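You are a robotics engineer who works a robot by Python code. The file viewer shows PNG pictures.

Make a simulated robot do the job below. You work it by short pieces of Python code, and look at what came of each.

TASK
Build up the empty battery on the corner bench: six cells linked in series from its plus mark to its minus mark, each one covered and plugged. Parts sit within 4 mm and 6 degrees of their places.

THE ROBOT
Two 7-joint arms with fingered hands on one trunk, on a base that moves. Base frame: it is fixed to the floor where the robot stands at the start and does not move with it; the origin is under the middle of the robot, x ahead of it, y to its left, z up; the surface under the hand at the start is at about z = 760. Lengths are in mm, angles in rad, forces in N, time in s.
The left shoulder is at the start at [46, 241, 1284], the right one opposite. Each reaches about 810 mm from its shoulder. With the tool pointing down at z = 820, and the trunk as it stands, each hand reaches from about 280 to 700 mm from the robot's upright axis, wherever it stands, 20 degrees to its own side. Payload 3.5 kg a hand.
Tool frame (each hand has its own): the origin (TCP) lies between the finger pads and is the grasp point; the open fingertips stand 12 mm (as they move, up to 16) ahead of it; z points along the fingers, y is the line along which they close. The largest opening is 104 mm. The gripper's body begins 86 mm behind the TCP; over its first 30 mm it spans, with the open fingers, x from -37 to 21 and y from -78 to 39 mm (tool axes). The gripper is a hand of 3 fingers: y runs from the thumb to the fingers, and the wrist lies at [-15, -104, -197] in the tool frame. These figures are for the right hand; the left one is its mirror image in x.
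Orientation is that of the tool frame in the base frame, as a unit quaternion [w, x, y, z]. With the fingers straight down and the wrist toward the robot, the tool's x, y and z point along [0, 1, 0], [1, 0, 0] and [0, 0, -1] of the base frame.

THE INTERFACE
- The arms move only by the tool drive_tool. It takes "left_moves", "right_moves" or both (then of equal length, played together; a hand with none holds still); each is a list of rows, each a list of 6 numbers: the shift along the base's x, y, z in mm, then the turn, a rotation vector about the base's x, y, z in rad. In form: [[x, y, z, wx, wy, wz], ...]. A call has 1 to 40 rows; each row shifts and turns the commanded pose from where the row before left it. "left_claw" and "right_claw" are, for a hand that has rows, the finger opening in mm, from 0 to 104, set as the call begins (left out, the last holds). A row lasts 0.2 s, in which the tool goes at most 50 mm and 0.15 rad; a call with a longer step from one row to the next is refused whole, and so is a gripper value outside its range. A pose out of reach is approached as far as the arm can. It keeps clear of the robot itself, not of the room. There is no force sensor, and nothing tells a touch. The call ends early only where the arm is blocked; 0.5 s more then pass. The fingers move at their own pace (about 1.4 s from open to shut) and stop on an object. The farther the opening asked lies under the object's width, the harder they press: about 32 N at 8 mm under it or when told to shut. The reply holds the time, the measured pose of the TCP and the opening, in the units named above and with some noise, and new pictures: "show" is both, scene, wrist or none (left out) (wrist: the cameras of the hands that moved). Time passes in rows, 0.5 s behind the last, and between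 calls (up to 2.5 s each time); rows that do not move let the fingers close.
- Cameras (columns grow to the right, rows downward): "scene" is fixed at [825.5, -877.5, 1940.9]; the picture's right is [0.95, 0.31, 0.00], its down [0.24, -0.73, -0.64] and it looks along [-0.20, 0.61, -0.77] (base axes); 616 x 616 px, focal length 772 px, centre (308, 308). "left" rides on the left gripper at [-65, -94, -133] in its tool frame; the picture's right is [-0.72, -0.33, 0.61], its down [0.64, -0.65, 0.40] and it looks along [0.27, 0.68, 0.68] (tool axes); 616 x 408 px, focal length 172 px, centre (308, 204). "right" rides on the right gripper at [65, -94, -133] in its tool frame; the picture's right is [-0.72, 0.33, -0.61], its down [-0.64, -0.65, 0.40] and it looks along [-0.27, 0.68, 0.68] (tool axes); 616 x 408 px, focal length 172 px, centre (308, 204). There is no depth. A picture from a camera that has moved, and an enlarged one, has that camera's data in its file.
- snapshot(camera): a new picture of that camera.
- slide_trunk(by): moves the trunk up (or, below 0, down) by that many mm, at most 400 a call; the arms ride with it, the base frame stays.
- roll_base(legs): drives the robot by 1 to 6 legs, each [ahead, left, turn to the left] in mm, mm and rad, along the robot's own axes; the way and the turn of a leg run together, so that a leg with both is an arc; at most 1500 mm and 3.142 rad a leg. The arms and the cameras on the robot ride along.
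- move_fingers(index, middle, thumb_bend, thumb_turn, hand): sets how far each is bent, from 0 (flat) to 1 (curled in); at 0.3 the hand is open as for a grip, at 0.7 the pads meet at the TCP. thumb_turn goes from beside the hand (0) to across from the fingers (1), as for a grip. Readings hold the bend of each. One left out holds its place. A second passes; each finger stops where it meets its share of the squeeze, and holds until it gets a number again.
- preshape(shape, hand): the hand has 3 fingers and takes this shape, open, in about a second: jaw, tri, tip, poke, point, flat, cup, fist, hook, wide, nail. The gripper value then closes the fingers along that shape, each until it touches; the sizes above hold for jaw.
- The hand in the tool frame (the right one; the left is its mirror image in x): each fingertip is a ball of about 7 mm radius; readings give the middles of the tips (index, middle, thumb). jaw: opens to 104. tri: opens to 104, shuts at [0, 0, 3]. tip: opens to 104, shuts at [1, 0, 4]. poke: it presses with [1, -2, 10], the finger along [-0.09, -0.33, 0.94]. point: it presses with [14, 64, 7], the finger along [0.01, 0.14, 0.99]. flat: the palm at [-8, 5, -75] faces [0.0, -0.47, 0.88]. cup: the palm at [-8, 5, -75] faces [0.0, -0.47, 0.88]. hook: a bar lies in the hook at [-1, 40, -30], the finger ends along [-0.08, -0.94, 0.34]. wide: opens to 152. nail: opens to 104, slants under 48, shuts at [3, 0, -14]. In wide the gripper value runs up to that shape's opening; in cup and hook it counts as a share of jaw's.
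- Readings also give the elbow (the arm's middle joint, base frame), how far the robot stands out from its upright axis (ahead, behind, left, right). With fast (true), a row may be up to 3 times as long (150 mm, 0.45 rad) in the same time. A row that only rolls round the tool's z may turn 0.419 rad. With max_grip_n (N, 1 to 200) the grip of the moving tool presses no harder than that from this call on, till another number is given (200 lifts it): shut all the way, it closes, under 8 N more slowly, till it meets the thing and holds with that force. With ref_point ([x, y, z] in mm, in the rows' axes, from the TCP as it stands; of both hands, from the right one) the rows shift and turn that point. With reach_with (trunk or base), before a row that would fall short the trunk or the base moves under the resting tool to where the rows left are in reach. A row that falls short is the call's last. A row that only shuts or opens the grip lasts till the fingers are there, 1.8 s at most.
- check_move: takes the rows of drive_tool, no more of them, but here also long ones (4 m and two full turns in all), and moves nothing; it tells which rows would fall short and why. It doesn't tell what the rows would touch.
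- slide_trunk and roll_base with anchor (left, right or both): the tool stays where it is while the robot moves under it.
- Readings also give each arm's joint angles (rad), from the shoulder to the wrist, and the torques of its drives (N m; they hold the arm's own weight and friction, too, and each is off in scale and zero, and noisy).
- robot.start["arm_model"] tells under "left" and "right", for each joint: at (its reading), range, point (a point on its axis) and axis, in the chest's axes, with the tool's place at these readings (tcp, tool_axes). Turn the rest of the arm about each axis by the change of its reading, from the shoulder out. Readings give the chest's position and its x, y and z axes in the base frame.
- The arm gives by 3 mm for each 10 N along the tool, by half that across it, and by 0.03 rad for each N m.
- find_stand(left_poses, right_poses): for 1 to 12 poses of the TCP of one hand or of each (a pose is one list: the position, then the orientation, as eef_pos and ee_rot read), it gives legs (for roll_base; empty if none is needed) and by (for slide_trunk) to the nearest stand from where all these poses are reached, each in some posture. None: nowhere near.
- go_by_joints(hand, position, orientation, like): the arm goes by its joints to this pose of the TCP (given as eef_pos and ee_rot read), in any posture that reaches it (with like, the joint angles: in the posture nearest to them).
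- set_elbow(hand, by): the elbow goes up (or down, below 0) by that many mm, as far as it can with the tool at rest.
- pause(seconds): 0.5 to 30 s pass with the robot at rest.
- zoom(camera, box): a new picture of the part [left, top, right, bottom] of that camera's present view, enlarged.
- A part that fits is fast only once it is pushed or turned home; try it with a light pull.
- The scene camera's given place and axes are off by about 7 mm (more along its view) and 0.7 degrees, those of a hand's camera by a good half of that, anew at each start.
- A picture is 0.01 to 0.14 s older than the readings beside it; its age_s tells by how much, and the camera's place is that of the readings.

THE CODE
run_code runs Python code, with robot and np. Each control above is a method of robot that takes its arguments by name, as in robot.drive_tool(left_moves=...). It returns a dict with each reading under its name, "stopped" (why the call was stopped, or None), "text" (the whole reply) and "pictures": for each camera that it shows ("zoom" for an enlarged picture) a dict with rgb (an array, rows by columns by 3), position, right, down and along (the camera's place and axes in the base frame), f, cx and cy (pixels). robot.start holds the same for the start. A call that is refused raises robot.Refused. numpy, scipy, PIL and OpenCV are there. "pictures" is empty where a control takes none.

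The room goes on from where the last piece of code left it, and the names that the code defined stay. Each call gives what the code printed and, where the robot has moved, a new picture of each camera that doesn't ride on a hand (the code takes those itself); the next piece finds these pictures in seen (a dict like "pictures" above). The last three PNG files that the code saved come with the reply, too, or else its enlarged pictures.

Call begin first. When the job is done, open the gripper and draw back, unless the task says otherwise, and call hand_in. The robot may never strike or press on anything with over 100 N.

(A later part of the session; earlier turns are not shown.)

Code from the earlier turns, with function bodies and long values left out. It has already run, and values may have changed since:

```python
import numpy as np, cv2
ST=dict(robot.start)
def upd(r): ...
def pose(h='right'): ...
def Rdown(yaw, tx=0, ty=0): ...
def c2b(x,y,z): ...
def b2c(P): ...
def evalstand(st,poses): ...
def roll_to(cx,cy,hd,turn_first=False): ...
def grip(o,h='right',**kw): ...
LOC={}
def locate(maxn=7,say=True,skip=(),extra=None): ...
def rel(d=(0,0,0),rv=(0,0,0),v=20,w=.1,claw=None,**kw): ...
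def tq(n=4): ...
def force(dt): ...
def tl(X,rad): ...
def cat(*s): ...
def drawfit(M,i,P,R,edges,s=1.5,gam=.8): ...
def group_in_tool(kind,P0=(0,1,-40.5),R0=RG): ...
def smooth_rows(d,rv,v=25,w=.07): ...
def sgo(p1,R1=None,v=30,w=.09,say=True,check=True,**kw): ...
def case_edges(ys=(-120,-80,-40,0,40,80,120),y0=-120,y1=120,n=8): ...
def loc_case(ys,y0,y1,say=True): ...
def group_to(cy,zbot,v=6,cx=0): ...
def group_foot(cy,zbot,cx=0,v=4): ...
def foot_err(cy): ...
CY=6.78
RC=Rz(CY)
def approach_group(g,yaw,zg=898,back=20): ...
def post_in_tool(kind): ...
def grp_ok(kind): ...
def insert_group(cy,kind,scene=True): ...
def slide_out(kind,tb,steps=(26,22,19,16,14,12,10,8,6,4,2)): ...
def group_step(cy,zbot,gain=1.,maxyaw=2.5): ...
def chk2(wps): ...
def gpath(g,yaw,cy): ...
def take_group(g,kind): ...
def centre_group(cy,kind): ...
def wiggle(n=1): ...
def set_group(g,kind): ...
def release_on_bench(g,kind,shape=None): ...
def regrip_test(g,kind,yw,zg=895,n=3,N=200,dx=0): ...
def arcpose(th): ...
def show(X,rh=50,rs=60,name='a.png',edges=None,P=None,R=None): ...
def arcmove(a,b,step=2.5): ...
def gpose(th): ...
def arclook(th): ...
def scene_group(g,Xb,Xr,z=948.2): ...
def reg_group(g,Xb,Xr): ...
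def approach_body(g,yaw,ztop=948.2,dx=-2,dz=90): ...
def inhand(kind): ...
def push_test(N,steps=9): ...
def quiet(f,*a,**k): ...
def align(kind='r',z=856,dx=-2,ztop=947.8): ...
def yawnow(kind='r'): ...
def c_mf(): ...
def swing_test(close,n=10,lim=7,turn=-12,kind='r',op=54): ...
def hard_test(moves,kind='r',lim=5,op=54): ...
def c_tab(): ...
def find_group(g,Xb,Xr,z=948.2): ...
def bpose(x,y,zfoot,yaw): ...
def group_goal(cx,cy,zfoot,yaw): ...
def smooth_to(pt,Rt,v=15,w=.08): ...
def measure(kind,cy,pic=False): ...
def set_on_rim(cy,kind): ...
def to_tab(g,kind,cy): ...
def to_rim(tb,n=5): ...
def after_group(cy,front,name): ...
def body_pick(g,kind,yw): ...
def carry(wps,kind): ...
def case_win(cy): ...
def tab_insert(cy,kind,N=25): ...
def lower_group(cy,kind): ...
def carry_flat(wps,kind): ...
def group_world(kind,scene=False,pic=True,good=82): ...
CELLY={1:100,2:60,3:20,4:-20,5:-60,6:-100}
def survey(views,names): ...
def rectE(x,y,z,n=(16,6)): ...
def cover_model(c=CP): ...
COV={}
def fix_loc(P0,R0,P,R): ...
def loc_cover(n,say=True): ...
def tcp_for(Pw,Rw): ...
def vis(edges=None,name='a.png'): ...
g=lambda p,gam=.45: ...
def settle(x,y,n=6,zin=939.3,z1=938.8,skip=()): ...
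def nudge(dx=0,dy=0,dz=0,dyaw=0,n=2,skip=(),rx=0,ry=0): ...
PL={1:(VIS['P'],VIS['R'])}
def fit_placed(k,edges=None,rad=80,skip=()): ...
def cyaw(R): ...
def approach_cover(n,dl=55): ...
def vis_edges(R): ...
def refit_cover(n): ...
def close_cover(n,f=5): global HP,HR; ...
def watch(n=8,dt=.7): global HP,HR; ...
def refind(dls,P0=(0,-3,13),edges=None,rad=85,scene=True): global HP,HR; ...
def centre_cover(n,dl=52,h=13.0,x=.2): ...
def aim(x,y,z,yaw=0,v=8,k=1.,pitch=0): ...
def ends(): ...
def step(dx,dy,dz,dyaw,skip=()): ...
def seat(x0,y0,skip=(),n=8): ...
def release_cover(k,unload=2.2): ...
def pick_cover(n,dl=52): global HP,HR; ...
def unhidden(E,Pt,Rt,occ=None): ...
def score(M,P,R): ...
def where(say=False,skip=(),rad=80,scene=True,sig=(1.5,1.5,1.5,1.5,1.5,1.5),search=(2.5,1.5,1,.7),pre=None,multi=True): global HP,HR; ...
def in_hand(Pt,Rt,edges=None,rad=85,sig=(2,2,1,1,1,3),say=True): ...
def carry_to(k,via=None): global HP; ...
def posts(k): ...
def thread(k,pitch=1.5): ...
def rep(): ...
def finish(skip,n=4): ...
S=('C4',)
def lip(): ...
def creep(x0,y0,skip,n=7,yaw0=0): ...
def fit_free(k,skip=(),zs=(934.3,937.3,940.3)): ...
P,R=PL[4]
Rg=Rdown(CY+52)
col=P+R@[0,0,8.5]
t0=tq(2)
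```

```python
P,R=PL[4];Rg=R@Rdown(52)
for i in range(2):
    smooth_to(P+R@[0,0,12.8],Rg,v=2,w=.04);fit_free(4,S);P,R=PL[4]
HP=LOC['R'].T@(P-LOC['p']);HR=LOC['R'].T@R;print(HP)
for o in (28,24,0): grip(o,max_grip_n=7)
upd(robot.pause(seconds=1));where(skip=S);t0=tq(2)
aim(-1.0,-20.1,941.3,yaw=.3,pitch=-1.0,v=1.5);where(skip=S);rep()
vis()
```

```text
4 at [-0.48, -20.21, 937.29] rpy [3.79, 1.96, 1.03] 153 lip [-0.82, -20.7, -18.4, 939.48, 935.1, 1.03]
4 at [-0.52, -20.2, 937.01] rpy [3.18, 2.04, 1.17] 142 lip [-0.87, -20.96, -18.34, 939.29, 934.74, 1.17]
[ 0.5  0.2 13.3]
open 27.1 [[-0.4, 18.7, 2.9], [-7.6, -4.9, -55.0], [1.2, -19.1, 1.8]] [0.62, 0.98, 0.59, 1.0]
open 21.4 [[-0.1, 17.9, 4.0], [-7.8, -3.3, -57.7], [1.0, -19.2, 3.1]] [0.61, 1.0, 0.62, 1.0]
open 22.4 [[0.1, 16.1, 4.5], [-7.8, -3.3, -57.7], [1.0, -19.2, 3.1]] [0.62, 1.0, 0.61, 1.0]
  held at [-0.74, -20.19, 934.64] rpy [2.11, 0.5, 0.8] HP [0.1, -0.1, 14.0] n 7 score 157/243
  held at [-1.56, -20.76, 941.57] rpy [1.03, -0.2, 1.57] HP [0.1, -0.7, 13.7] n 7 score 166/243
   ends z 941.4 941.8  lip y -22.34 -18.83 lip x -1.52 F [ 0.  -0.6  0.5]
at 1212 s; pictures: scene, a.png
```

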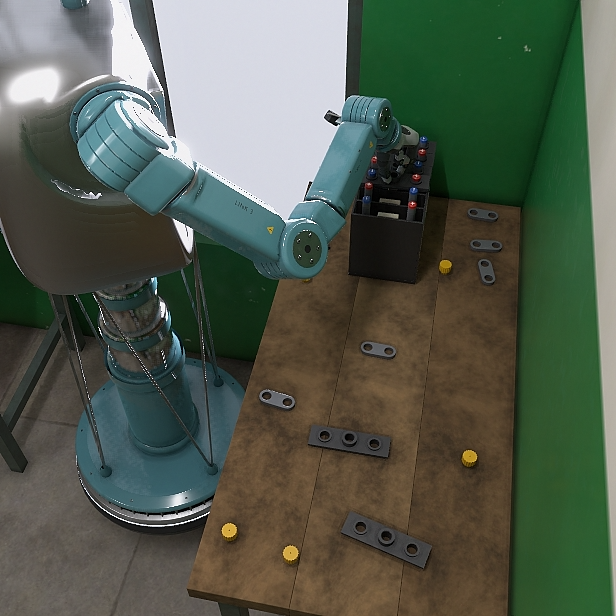

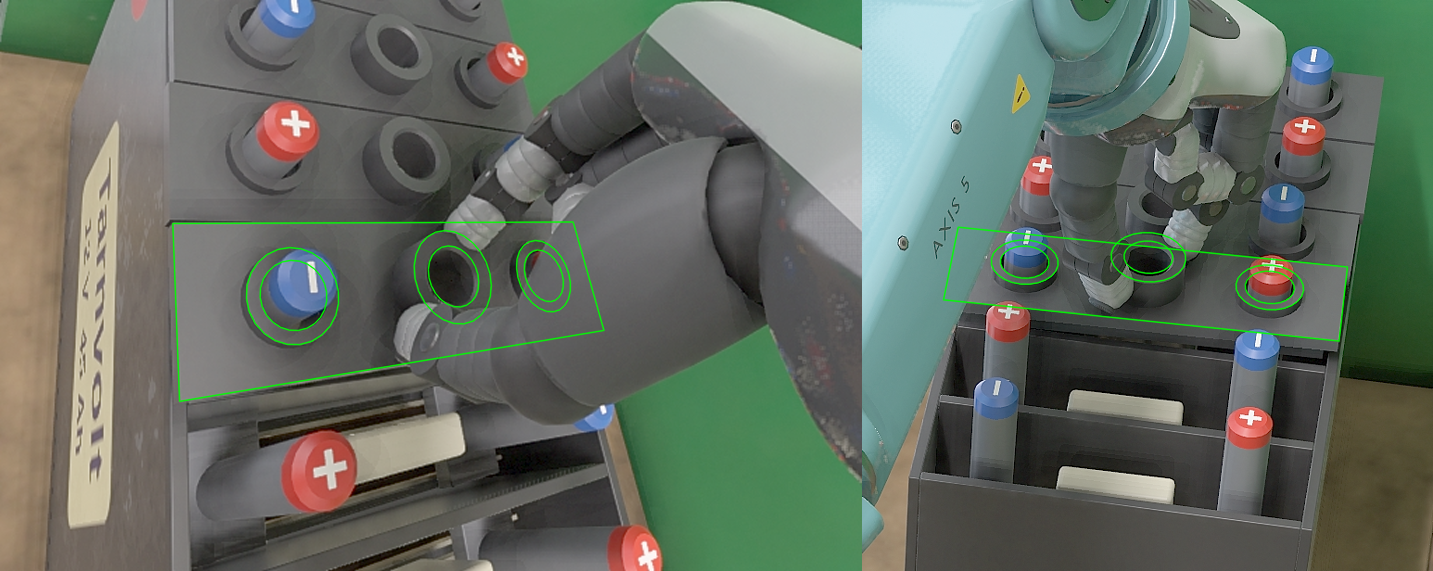

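```python
aim(-1.2,-20.1,943,yaw=.3,pitch=-1.8,v=1.5);where(skip=S);rep()
aim(-1.1,-20.1,942.6,yaw=.3,pitch=-1.8,v=1.5,k=.7);where(skip=S);rep()
```

```text
held at [-0.88, -20.34, 943.41] rpy [0.66, -0.54, 1.71] HP [0.4, -0.6, 13.9] n 7 score 162/243
   ends z 942.8 944.0  lip y -22.14 -18.32 lip x -0.78 F [-0.1 -0.9  0.3]
  held at [-0.89, -19.65, 942.04] rpy [-0.01, -1.6, 1.18] HP [0.1, -0.9, 13.7] n 7 score 156/243
   ends z 940.3 943.8  lip y -20.97 -18.34 lip x -0.61 F [ 0.7 -1.2 -0. ]
at 1215 s; pictures: scene, 5362_zoom.png, 5363_zoom.png, 5364_zoom.png
```

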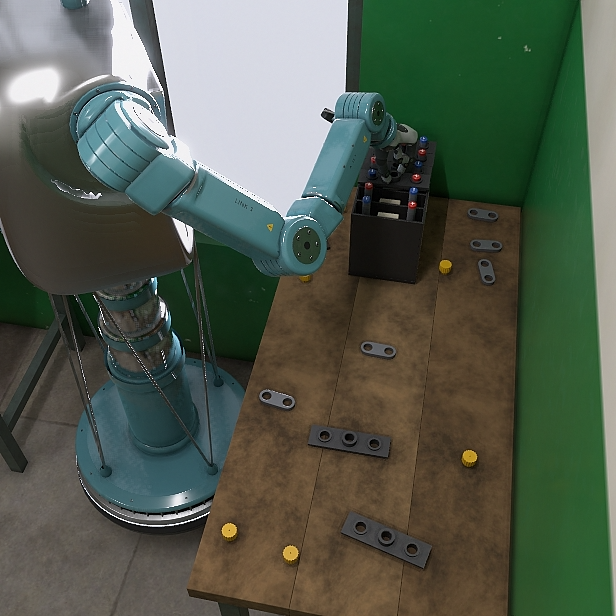

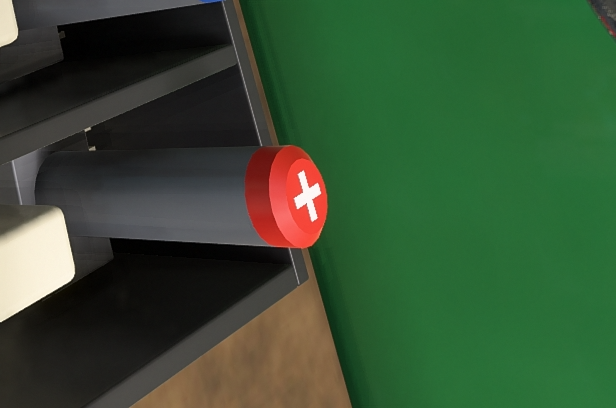

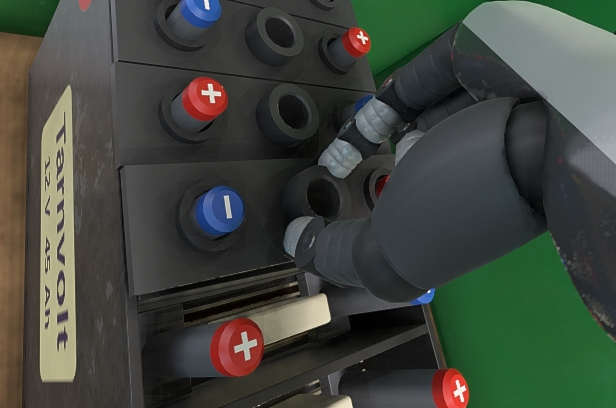

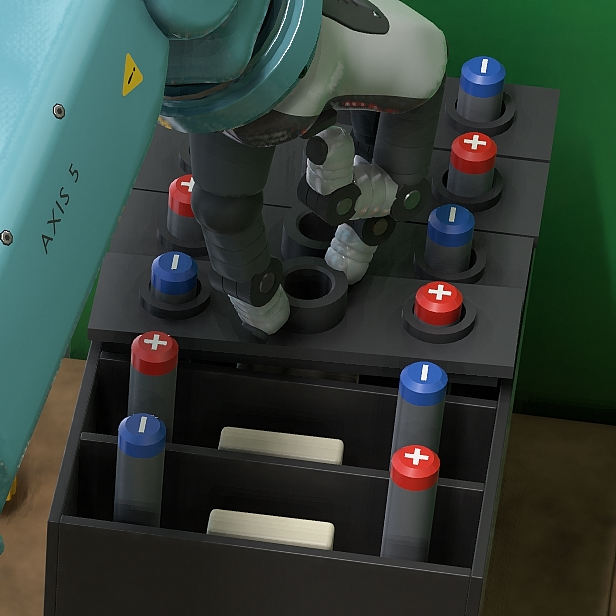

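```python
step(-.4,-.1,-1.2,-1.2,S);rep()
vis()
```

```text
held at [-1.34, -19.54, 940.6] rpy [0.06, -3.38, 0.09] HP [0.0, -0.5, 14.3] n 7 score 165/244
   ends z 936.8 944.4  lip y -19.63 -19.43 lip x -0.75 F [ 0.4 -0.9  0.3]
at 1217 s; pictures: scene, a.png
```

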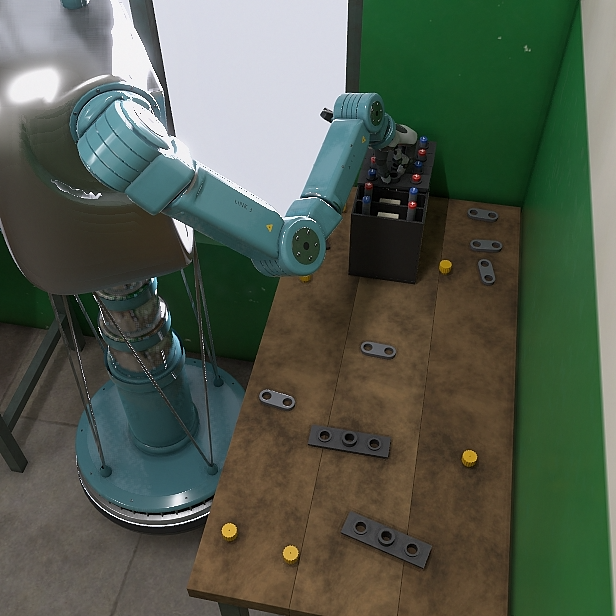

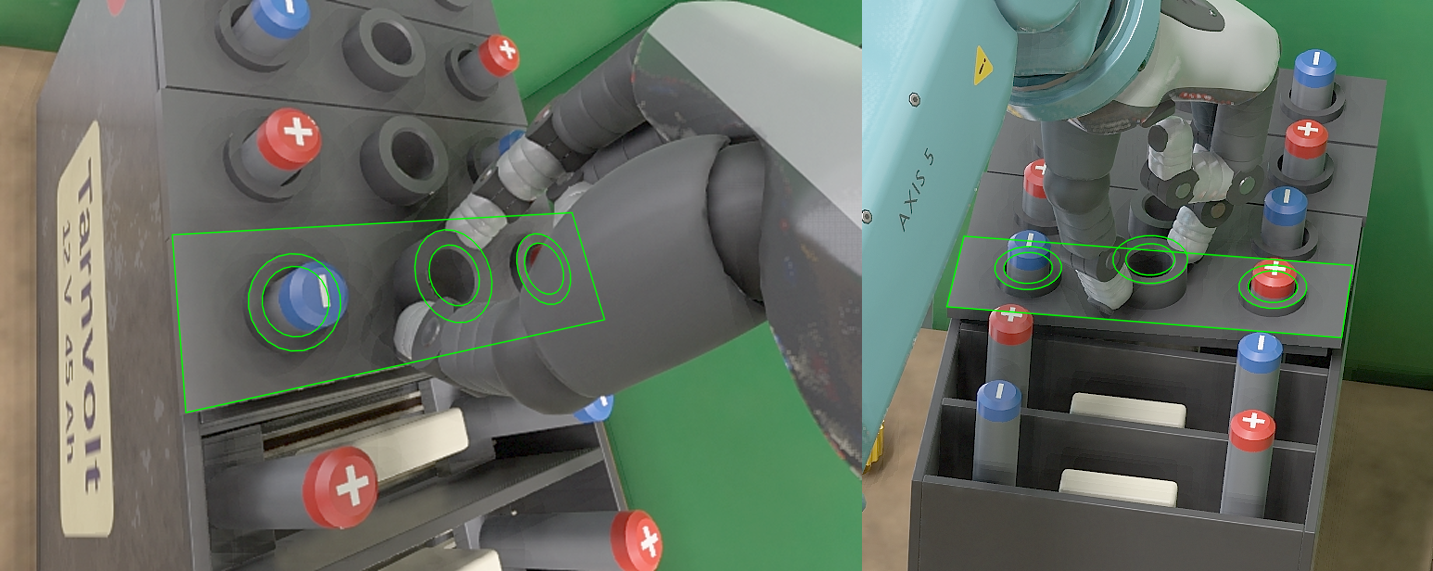

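```python
nudge(0,-.3,-2,0,skip=S,ry=1);rep()
nudge(0,0,-2,0,skip=S,ry=1);rep()
if max(ends()[2:4])<939.3: finish(S)
vis()
```

```text
held at [-1.16, -19.75, 938.41] rpy [0.21, -2.6, 0.16] HP [0.2, -0.1, 14.5] n 7 score 172/243
   ends z 935.5 941.3  lip y -19.89 -19.54 lip x -0.71 F [ 0.8 -1.1  1. ]
  held at [-1.05, -19.88, 937.09] rpy [-0.19, -2.01, 0.2] HP [0.0, 0.0, 14.4] n 7 score 163/244
   ends z 934.9 939.3  lip y -20.13 -19.69 lip x -0.70 F [ 1.  -1.4  1.7]
at 1219 s; pictures: scene, a.png
```

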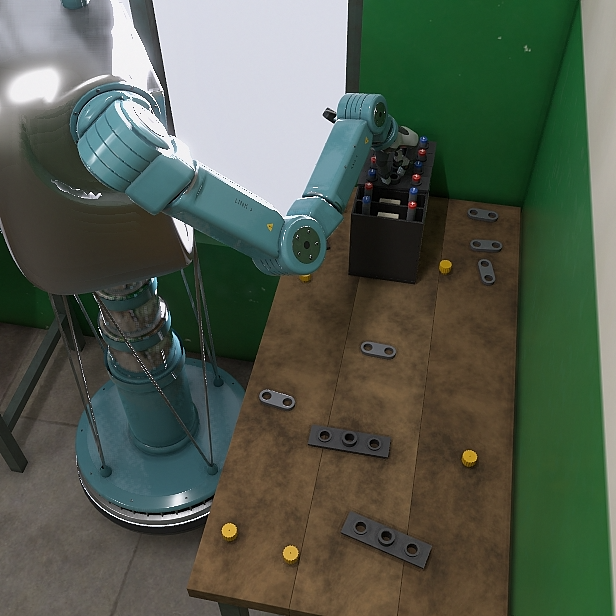

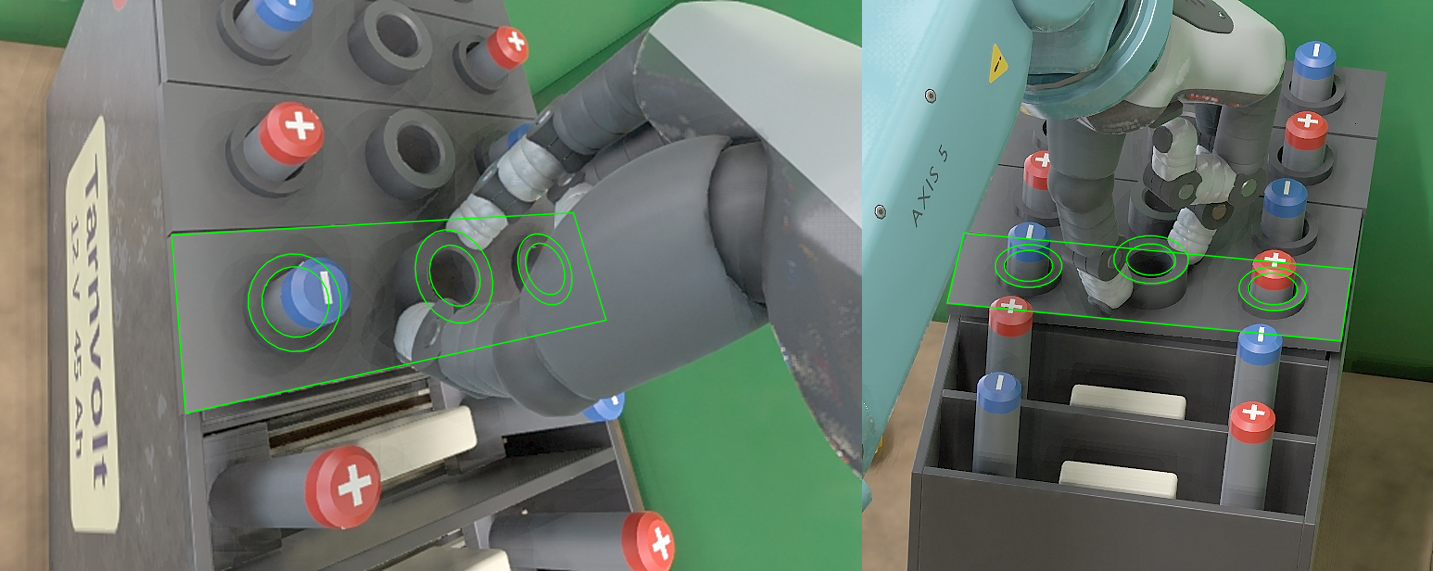

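```python
nudge(0.2,0,-2,0,skip=S,ry=1);rep()
finish(S)
```

```text
held at [-0.83, -19.76, 934.61] rpy [-0.25, -0.22, 0.21] HP [-0.2, 0.0, 14.4] n 7 score 161/243
   ends z 934.4 934.9  lip y -20.04 -19.57 lip x -0.80 F [ 1.8 -1.1  1.2]
  held at [-0.84, -19.79, 934.08] rpy [0.26, 0.37, 0.44] HP [-0.0, 0.2, 13.8] n 7 score 162/243
[ 2.9 -0.7  3.4]
at 1221 s; pictures: scene, a.png
```

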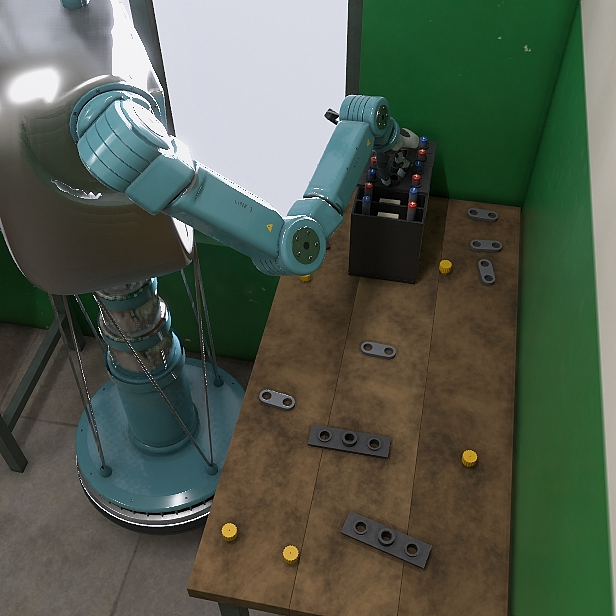

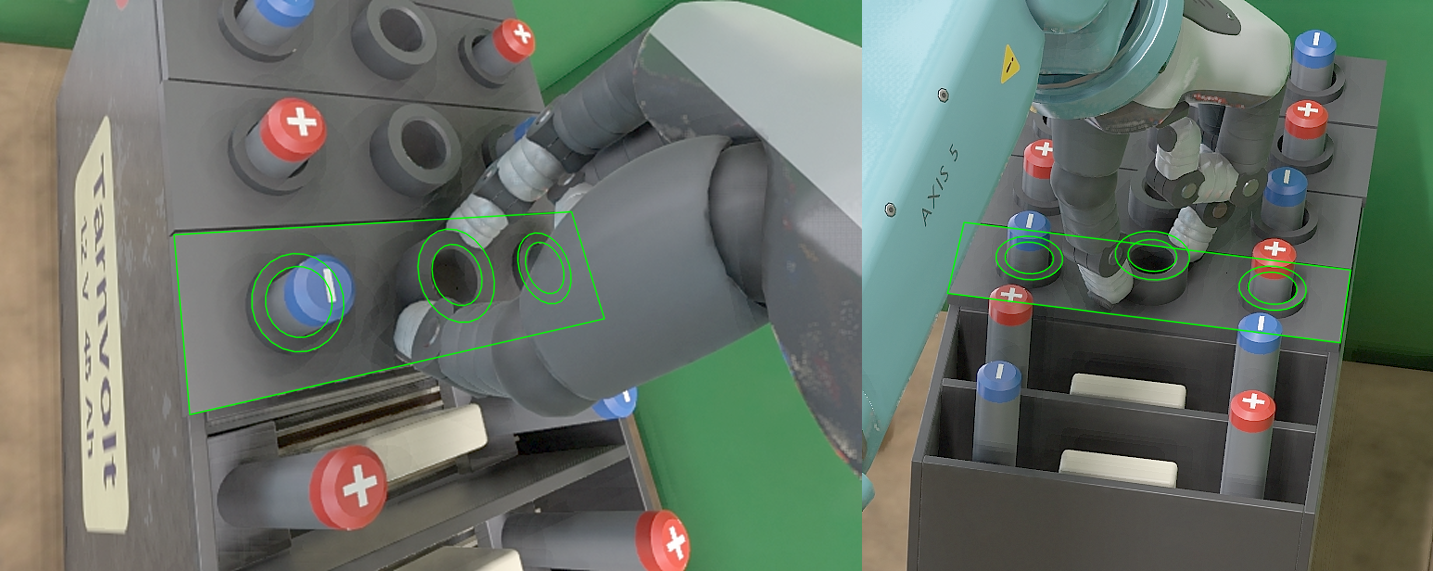

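```python
rel(RC@[1,0,0],v=1)
release_cover(4,1.8);locate()
poses=[(n,COV[n][0]+[0,0,13],Rdown(cyaw(COV[n][1])+52)) for n in 'CF']+[('c%d'%k,c2b(0,CELLY[k],z),Rdown(CY+52)) for k,z in [(5,947),(5,1000)]]
for st in [(-490,-266,33,1298),(-490,-420,33,1298),(-490,-450,45,1298)]:
    print(st)
    try: evalstand(st,poses)
    except Exception as e: print(e)
```

```text
open 32.1 [[0.9, 23.7, 3.9], [-9.1, -3.8, -48.7], [0.8, -23.5, 3.3]] [0.57, 0.94, 0.58, 1.0]
at [   0.4  -43.5 1005.6] err [0.2 1.5 0.6] open 32.2 elbow [-111. -382. 1089.]
fit x [0.05, -0.42, 0.26, 0.08, -0.34, -0.59] inliers 236/328 med 0.11
4 at [-0.79, -20.22, 934.34] rpy [0.34, 0.03, -0.15]
loc [   0.4  -45.  1005.5] vs reading [ 0.2 -1.4 -0.1] marks C5r:0.2 C6b:0.1 C4b:0.5 C3r:0.2 C2b:0.3 C6r:0.2 C4r:0.3
(-490, -266, 33, 1298)
   C ok [-0.51  0.66  0.36  1.61  1.3  -0.77 -0.9 ] [-305. -661. 1088.]
   F ok [-0.2   0.81  0.49  0.85  1.61 -0.92 -1.34] [-220. -650. 1100.]
   c5 ok [ 0.68  0.34 -0.74  1.71  0.39 -1.34  0.45] [-122. -412. 1070.]
   c5 ok [ 0.81  0.39 -0.79  1.79  0.5  -1.45  0.53] [ -94. -410. 1098.]
(-490, -420, 33, 1298)
   C ok [-0.18  0.86 -0.3   1.76  0.7  -0.59  0.04] [-220. -798. 1093.]
   F ok [-0.3   0.89  0.07  1.38  1.32 -0.55 -0.55] [-227. -817. 1111.]
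   c5 ok [ 1.02 -0.08 -0.9   0.96  0.37 -1.09  0.49] [-134. -419. 1137.]
   c5 ok [ 1.1  -0.05 -0.91  1.06  0.44 -1.23  0.51] [-118. -420. 1156.]
(-490, -450, 45, 1298)
   C ok [-0.51  0.79 -0.    1.86  0.58 -0.55  0.16] [-203. -805. 1104.]
   F ok [-0.48  0.52  0.62  1.49  1.13 -0.78 -0.69] [-252. -783. 1068.]
   c5 ok [ 0.93  0.1  -0.75  1.15  0.29 -1.2   0.54] [-110. -424. 1113.]
   c5 ok [ 1.    0.13 -0.77  1.24  0.35 -1.33  0.56] [ -95. -421. 1133.]
at 1227 s; pictures: scene, a.png
```

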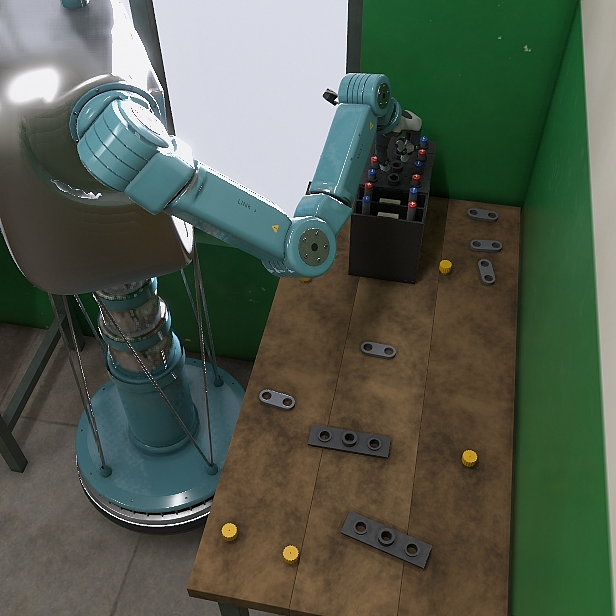

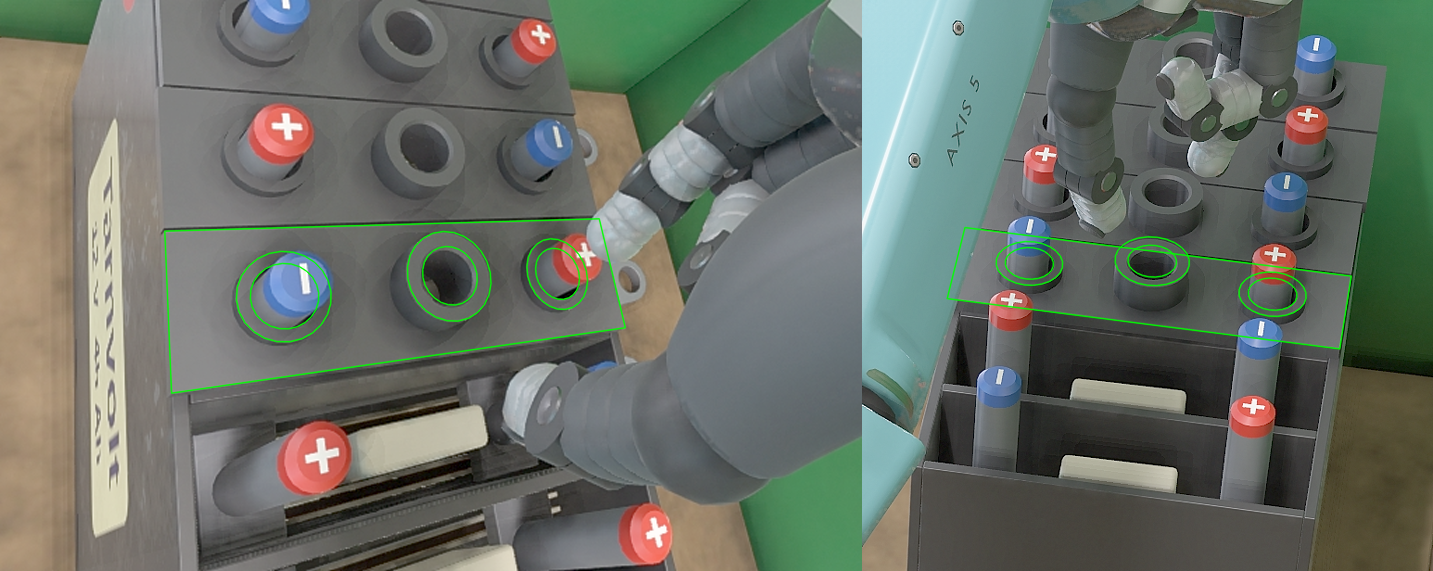

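```python
grip(39)
sgo(c2b(0,-80,1030),v=30)
roll_to(-490,-405,33)
P,R=COV['C'];Rg=Rdown(cyaw(R)+52)
chk2([(c2b(0,-400,1000),Rg),(P+[0,0,120],Rg),(P+[0,0,12],Rg)])
sgo(c2b(0,-400,1000),Rg,v=45)
sgo(P+[0,0,120],Rg,v=40)
print(ST['right_joint angles'])
pick_cover('C');where();vis();print(ST['right_joint angles'])
```

```text
open 37.6 [[-0.4, 26.7, 4.7], [-9.1, -4.6, -47.2], [-0.6, -26.6, 2.7]] [0.55, 0.93, 0.56, 1.0]
at [   0.8  -79.1 1028.7] err [ 0.7  0.9 -1.3] open 37.9 elbow [-107. -412. 1090.]
base [-496.2 -403.6] hd 33.0 R [   1.5 -218.3 1028.9] L [-630.2 -102.4  509.8]
5 every row is in reach
at [  -0.3 -400.8  999.9] err [-0.2 -0.8 -0.1] open 37.9 elbow [-147. -743. 1108.]
at [  -0.7 -510.7  891.3] err [0.1 0.8 0.8] open 37.9 elbow [-214. -826. 1150.]
[-0.382, 1.054, 0.003, 2.08, 0.829, -0.764, 0.143]
at [  -0.2 -510.5  824.7] err [ 0.6  1.1 -0.8] open 37.9 elbow [-223. -802. 1118.]
fit x [0.64, 0.79, 0.21, 0.02, 0.03, 0.01] inliers 130/164 med 0.09
loc [  -0.6 -511.9  825.8] rel cover [ 0.4 -0.4 55.3] vs reading [-0.2 -1.5  1.1]
fit x [0.18, -0.46, -0.46, 0.01, 0.02, 0.05] inliers 112/164 med 0.08
loc [  -2.  -511.3  797.2] rel cover [-1.1  0.1 26.7] vs reading [-0.5  0.2  0.6]
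cover in tool [ 0.5 -0.2 13. ] delta 51.755950419387844
open 30.6 [[-0.2, 23.0, 3.5], [-9.2, -3.6, -47.8], [0.5, -22.0, 2.7]] [0.57, 0.93, 0.59, 1.0]
open 28.0 [[-0.7, 21.8, 3.7], [-9.1, -3.9, -46.9], [0.5, -22.0, 2.7]] [0.59, 0.93, 0.59, 1.0]
open 24.2 [[-0.1, 19.0, 4.2], [-9.1, -3.9, -46.9], [-0.1, -20.2, 3.4]] [0.6, 0.93, 0.61, 1.0]
open 21.2 [[0.2, 17.0, 4.2], [-9.3, -4.0, -49.1], [0.1, -17.8, 2.4]] [0.61, 0.94, 0.63, 1.0]
[ 0.3  0.3 13.1] [0.6 0.9 4.3] 21.2 [[0.2, 17.0, 4.2], [-9.3, -4.0, -49.1], [0.1, -17.8, 2.4]]
[ 0.3  0.4 13.3] [0.6 1.4 4.3] 21.5 [[0.2, 17.0, 4.2], [-9.5, -3.9, -53.5], [0.1, -16.1, 2.8]]
[ 0.   0.3 13.6] [0.2 1.6 5.9] 20.3 [[0.2, 17.0, 4.2], [-9.1, -3.6, -57.9], [-0.6, -19.0, 2.8]]
[ 0.1  0.2 13.6] [0.1 2.  5.9] 20.3 [[0.2, 17.0, 4.2], [-9.1, -3.6, -57.9], [-0.6, -19.0, 2.8]]
[ 0.2  0.1 13.5] [0.  2.  5.9] 20.3 [[0.2, 17.0, 4.2], [-9.1, -3.6, -57.9], [-0.6, -19.0, 2.8]]
  held at [-0.25, -512.45, 782.75] rpy [-0.41, 0.38, 2.94] HP [-0.2, 0.7, 13.1] n 1 score 181/245
[-0.237, 0.89, -0.229, 1.789, 0.766, -0.609, -0.009]
at 1246 s; pictures: scene, a.png
```

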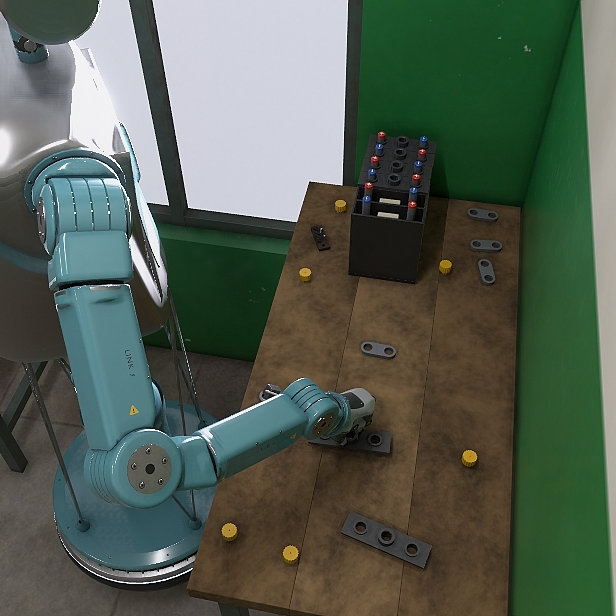

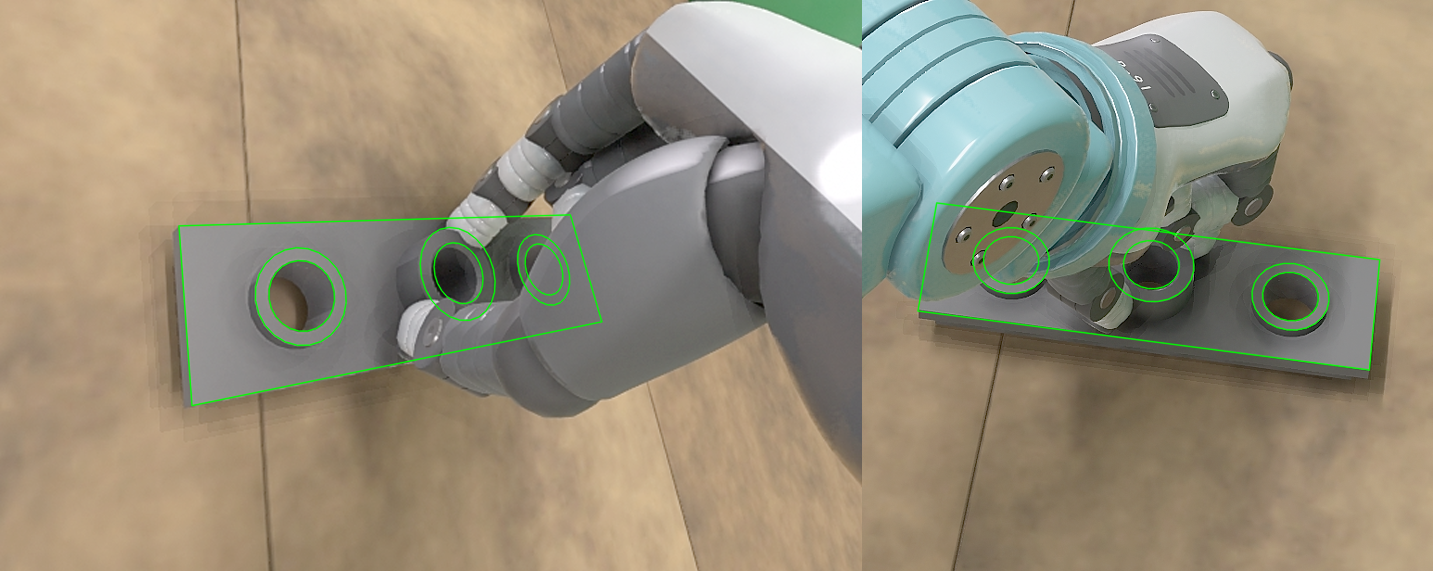

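```python
sgo(np.r_[pose()[0][:2],870],v=30)
sgo(c2b(0,-380,1000),v=35)
carry_to(5);print(ST['right_joint angles']);thread(5,pitch=-2.0)
```

```text
at [  -0.6 -511.   871.6] err [0.6 1.7 1.6] open 20.3 elbow [-214. -817. 1141.]
at [  -0.6 -381.1  998.8] err [-0.5 -1.2 -1.2] open 20.3 elbow [-141. -719. 1102.]
at [   0.8 -381.3 1005.2] err [1.4 0.  0.2] open 20.3 elbow [-138. -723. 1104.]
at [ -3.  -59.  999.3] err [-0.5  1.6  1.2] open 19.7 elbow [-131. -414. 1140.]
[1.021, -0.038, -0.843, 1.157, 0.333, -1.292, 0.534]
  held at [-3.03, -60.85, 985.23] rpy [1.69, -0.69, -0.24] HP [-0.3, 0.4, 13.8] n 7 score 199/244
  held at [-3.02, -60.91, 985.3] rpy [1.76, -0.76, -0.32] HP [-0.3, 0.4, 13.7] n 7 score 198/243
  held at [-2.82, -60.16, 972.79] rpy [0.44, -1.35, 0.9] HP [-0.3, 0.4, 13.7] n 7 score 200/243
  held at [-1.37, -60.39, 969.86] rpy [0.21, -1.41, 1.59] HP [-0.1, 0.4, 13.7] n 7 score 198/243
  held at [-1.9, -60.68, 958.05] rpy [-0.17, -0.7, 1.85] HP [-0.5, 0.5, 13.5] n 7 score 199/243
at 1257 s; pictures: scene, a.png
```

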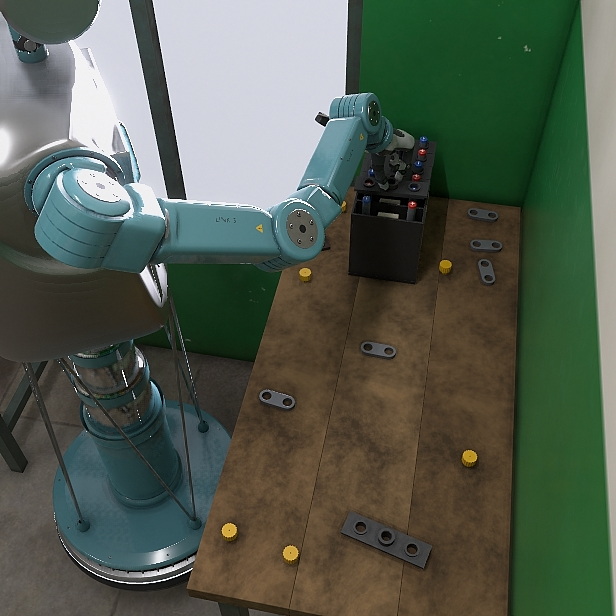

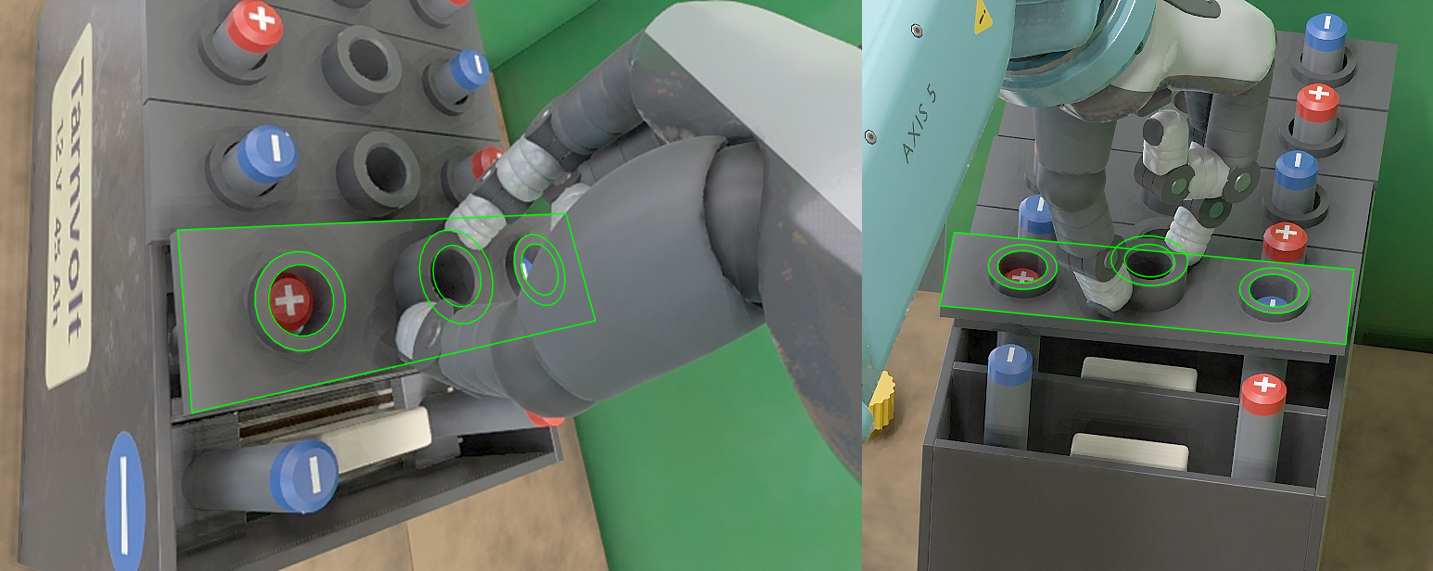

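```python
S=('C5',)
aim(-1.4,-60.1,946,yaw=.3,pitch=-2.5,v=4,k=1);where(skip=S)
t0=tq(2)
aim(-1.15,-60.1,944.0,yaw=.3,pitch=-2.5,v=2,k=.7);where(skip=S);rep()
vis()
```

```text
held at [-1.18, -59.61, 946.74] rpy [-0.09, -2.43, 0.65] HP [-0.5, 0.5, 13.6] n 7 score 182/243
  held at [-1.2, -59.99, 943.09] rpy [-0.39, -2.52, 0.64] HP [-0.4, 0.7, 13.8] n 7 score 155/243
   ends z 940.3 945.9  lip y -60.77 -59.35 lip x -0.76 F [ 0.  -0.1 -0.1]
at 1261 s; pictures: scene, a.png
```

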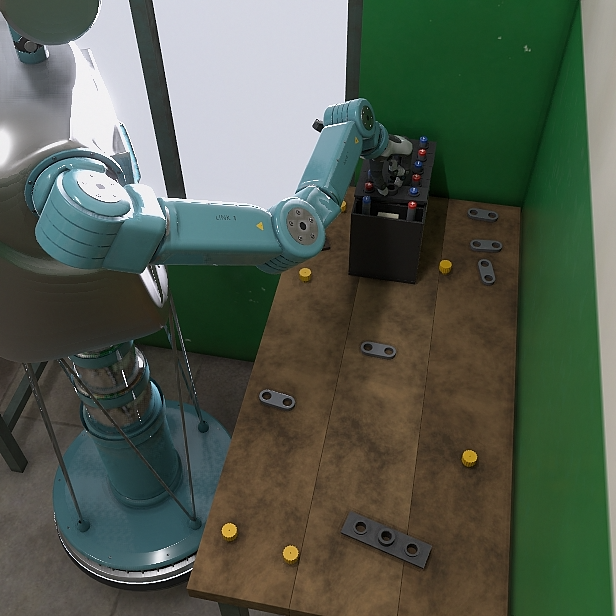

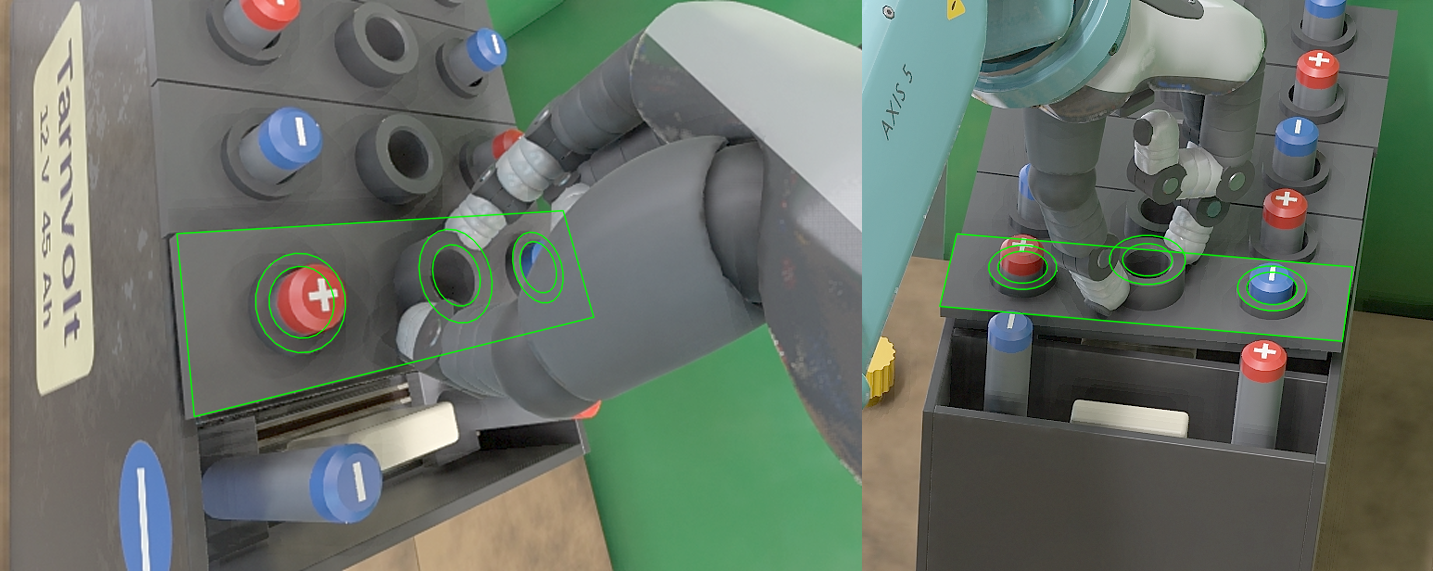

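```python
step(.15,.1,-1.5,-.5,S);rep()
if ends()[2]<939.5:
    nudge(0,0,-2,0,skip=S);rep()
    c,(r,p,yw),zf,zb,yf,yb=ends()
    nudge(0,np.clip((-60-yb)*.5,-.5,.5),-2,np.clip(-yw,-1,1)*.5,skip=S,ry=1);rep()
vis()
```

```text
held at [-1.5, -59.96, 941.45] rpy [0.03, -1.05, -0.23] HP [-0.0, 0.4, 13.9] n 7 score 160/245
   ends z 940.3 942.6  lip y -59.70 -60.21 lip x -1.32 F [ 0.2 -0.4  0.2]
at 1263 s; pictures: scene, a.png
```

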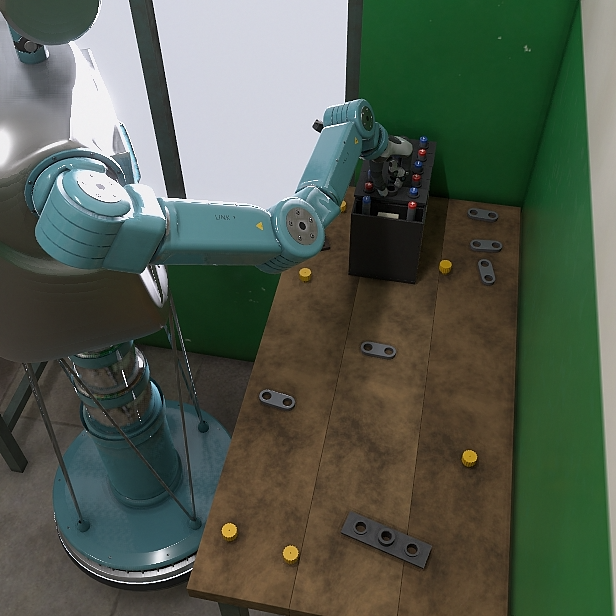

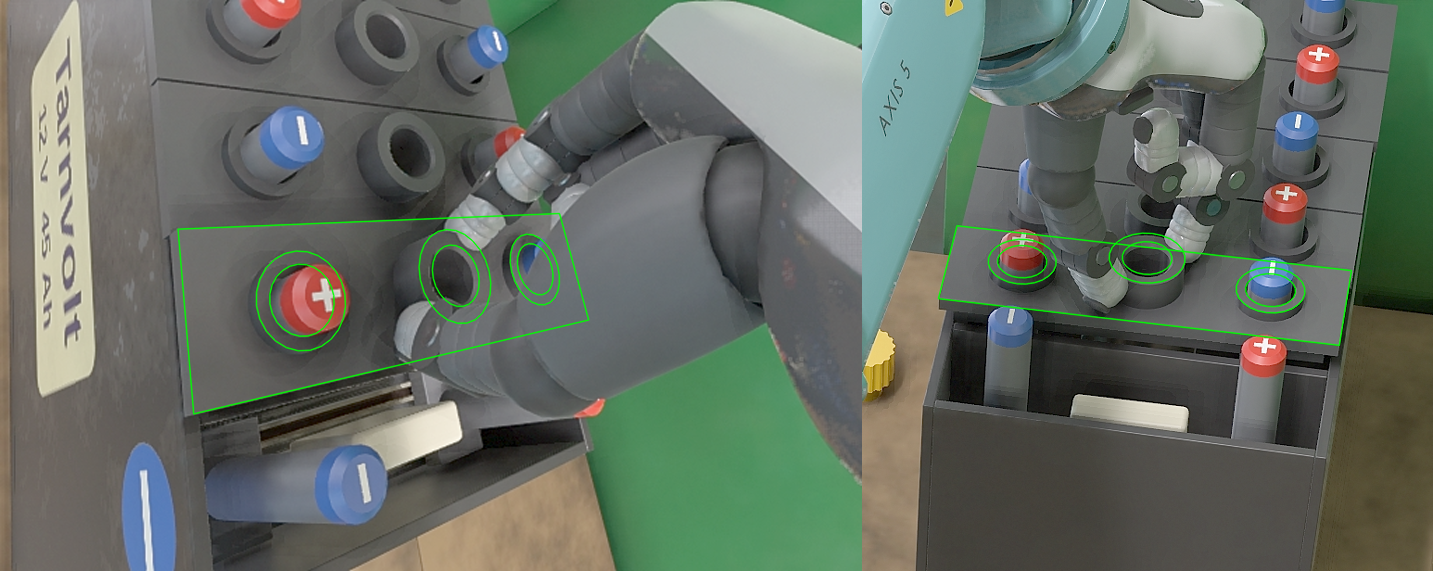

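```python
nudge(.8,0,0,.4,skip=S,ry=-1.5);rep()
vis()
```

```text
held at [-1.45, -59.72, 941.22] rpy [1.41, -0.73, 0.15] HP [0.2, 0.2, 14.0] n 7 score 163/246
   ends z 940.4 942.0  lip y -59.63 -59.31 lip x -1.32 F [-0.4 -0.5  0.1]
at 1264 s; pictures: scene, a.png
```

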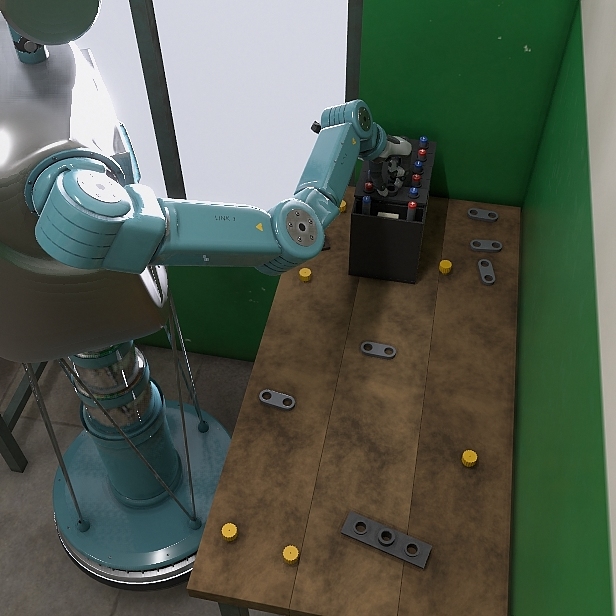

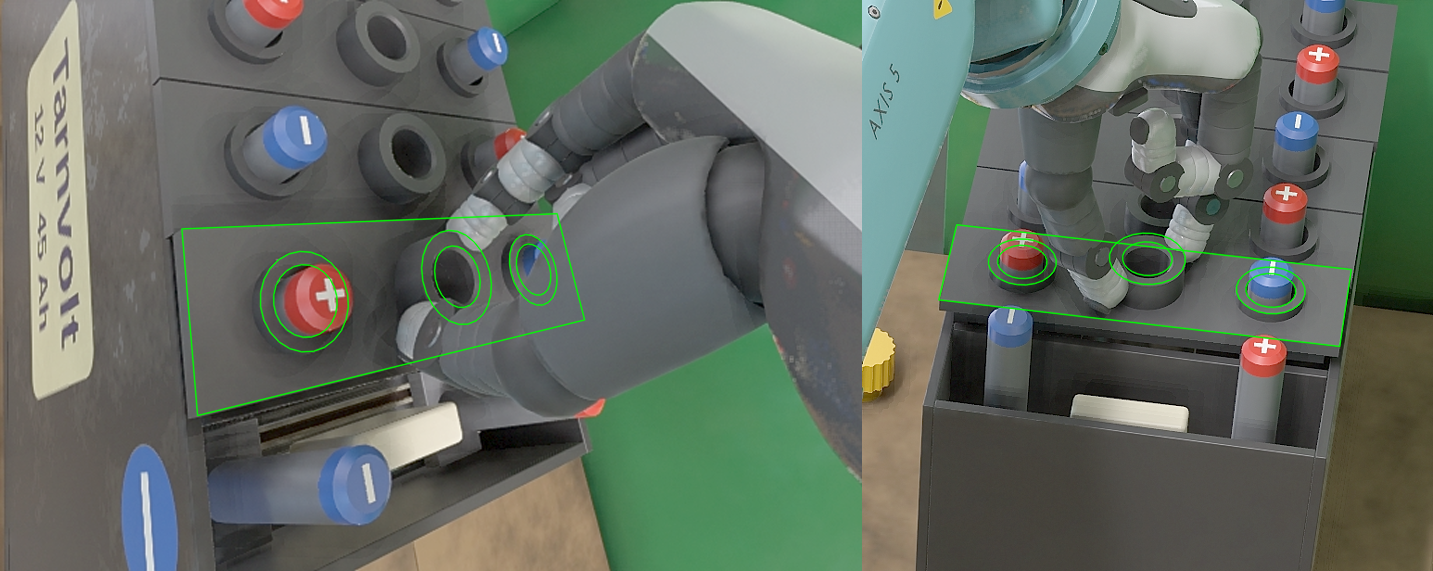

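```python
nudge(.3,-.9,0,0,skip=S);rep()
vis()
```

```text
held at [-1.3, -60.19, 942.36] rpy [1.81, -1.35, -0.01] HP [0.4, 0.4, 13.8] n 7 score 165/248
   ends z 940.9 943.9  lip y -59.87 -59.89 lip x -1.06 F [0.1 0.4 0.5]
at 1265 s; pictures: scene, a.png
```

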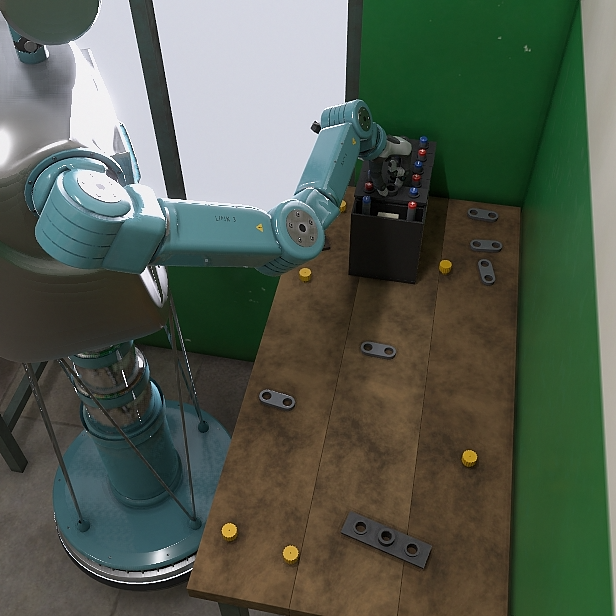

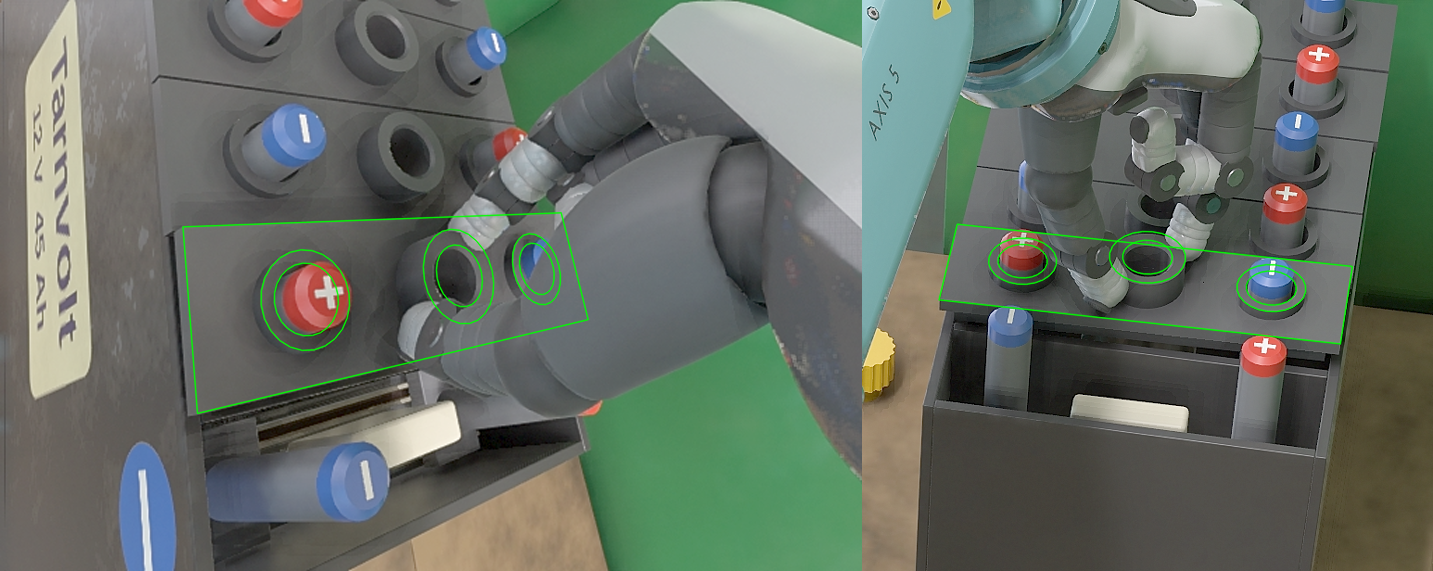

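```python
step(.6,-.2,-1.2,.6,S);rep()
vis()
```

```text
held at [-0.85, -60.66, 941.24] rpy [3.34, -0.21, 0.9] HP [1.0, 0.3, 14.0] n 7 score 172/247
   ends z 941.0 941.5  lip y -61.09 -59.07 lip x -0.81 F [-0.4  0.3  0.7]
at 1266 s; pictures: scene, a.png
```

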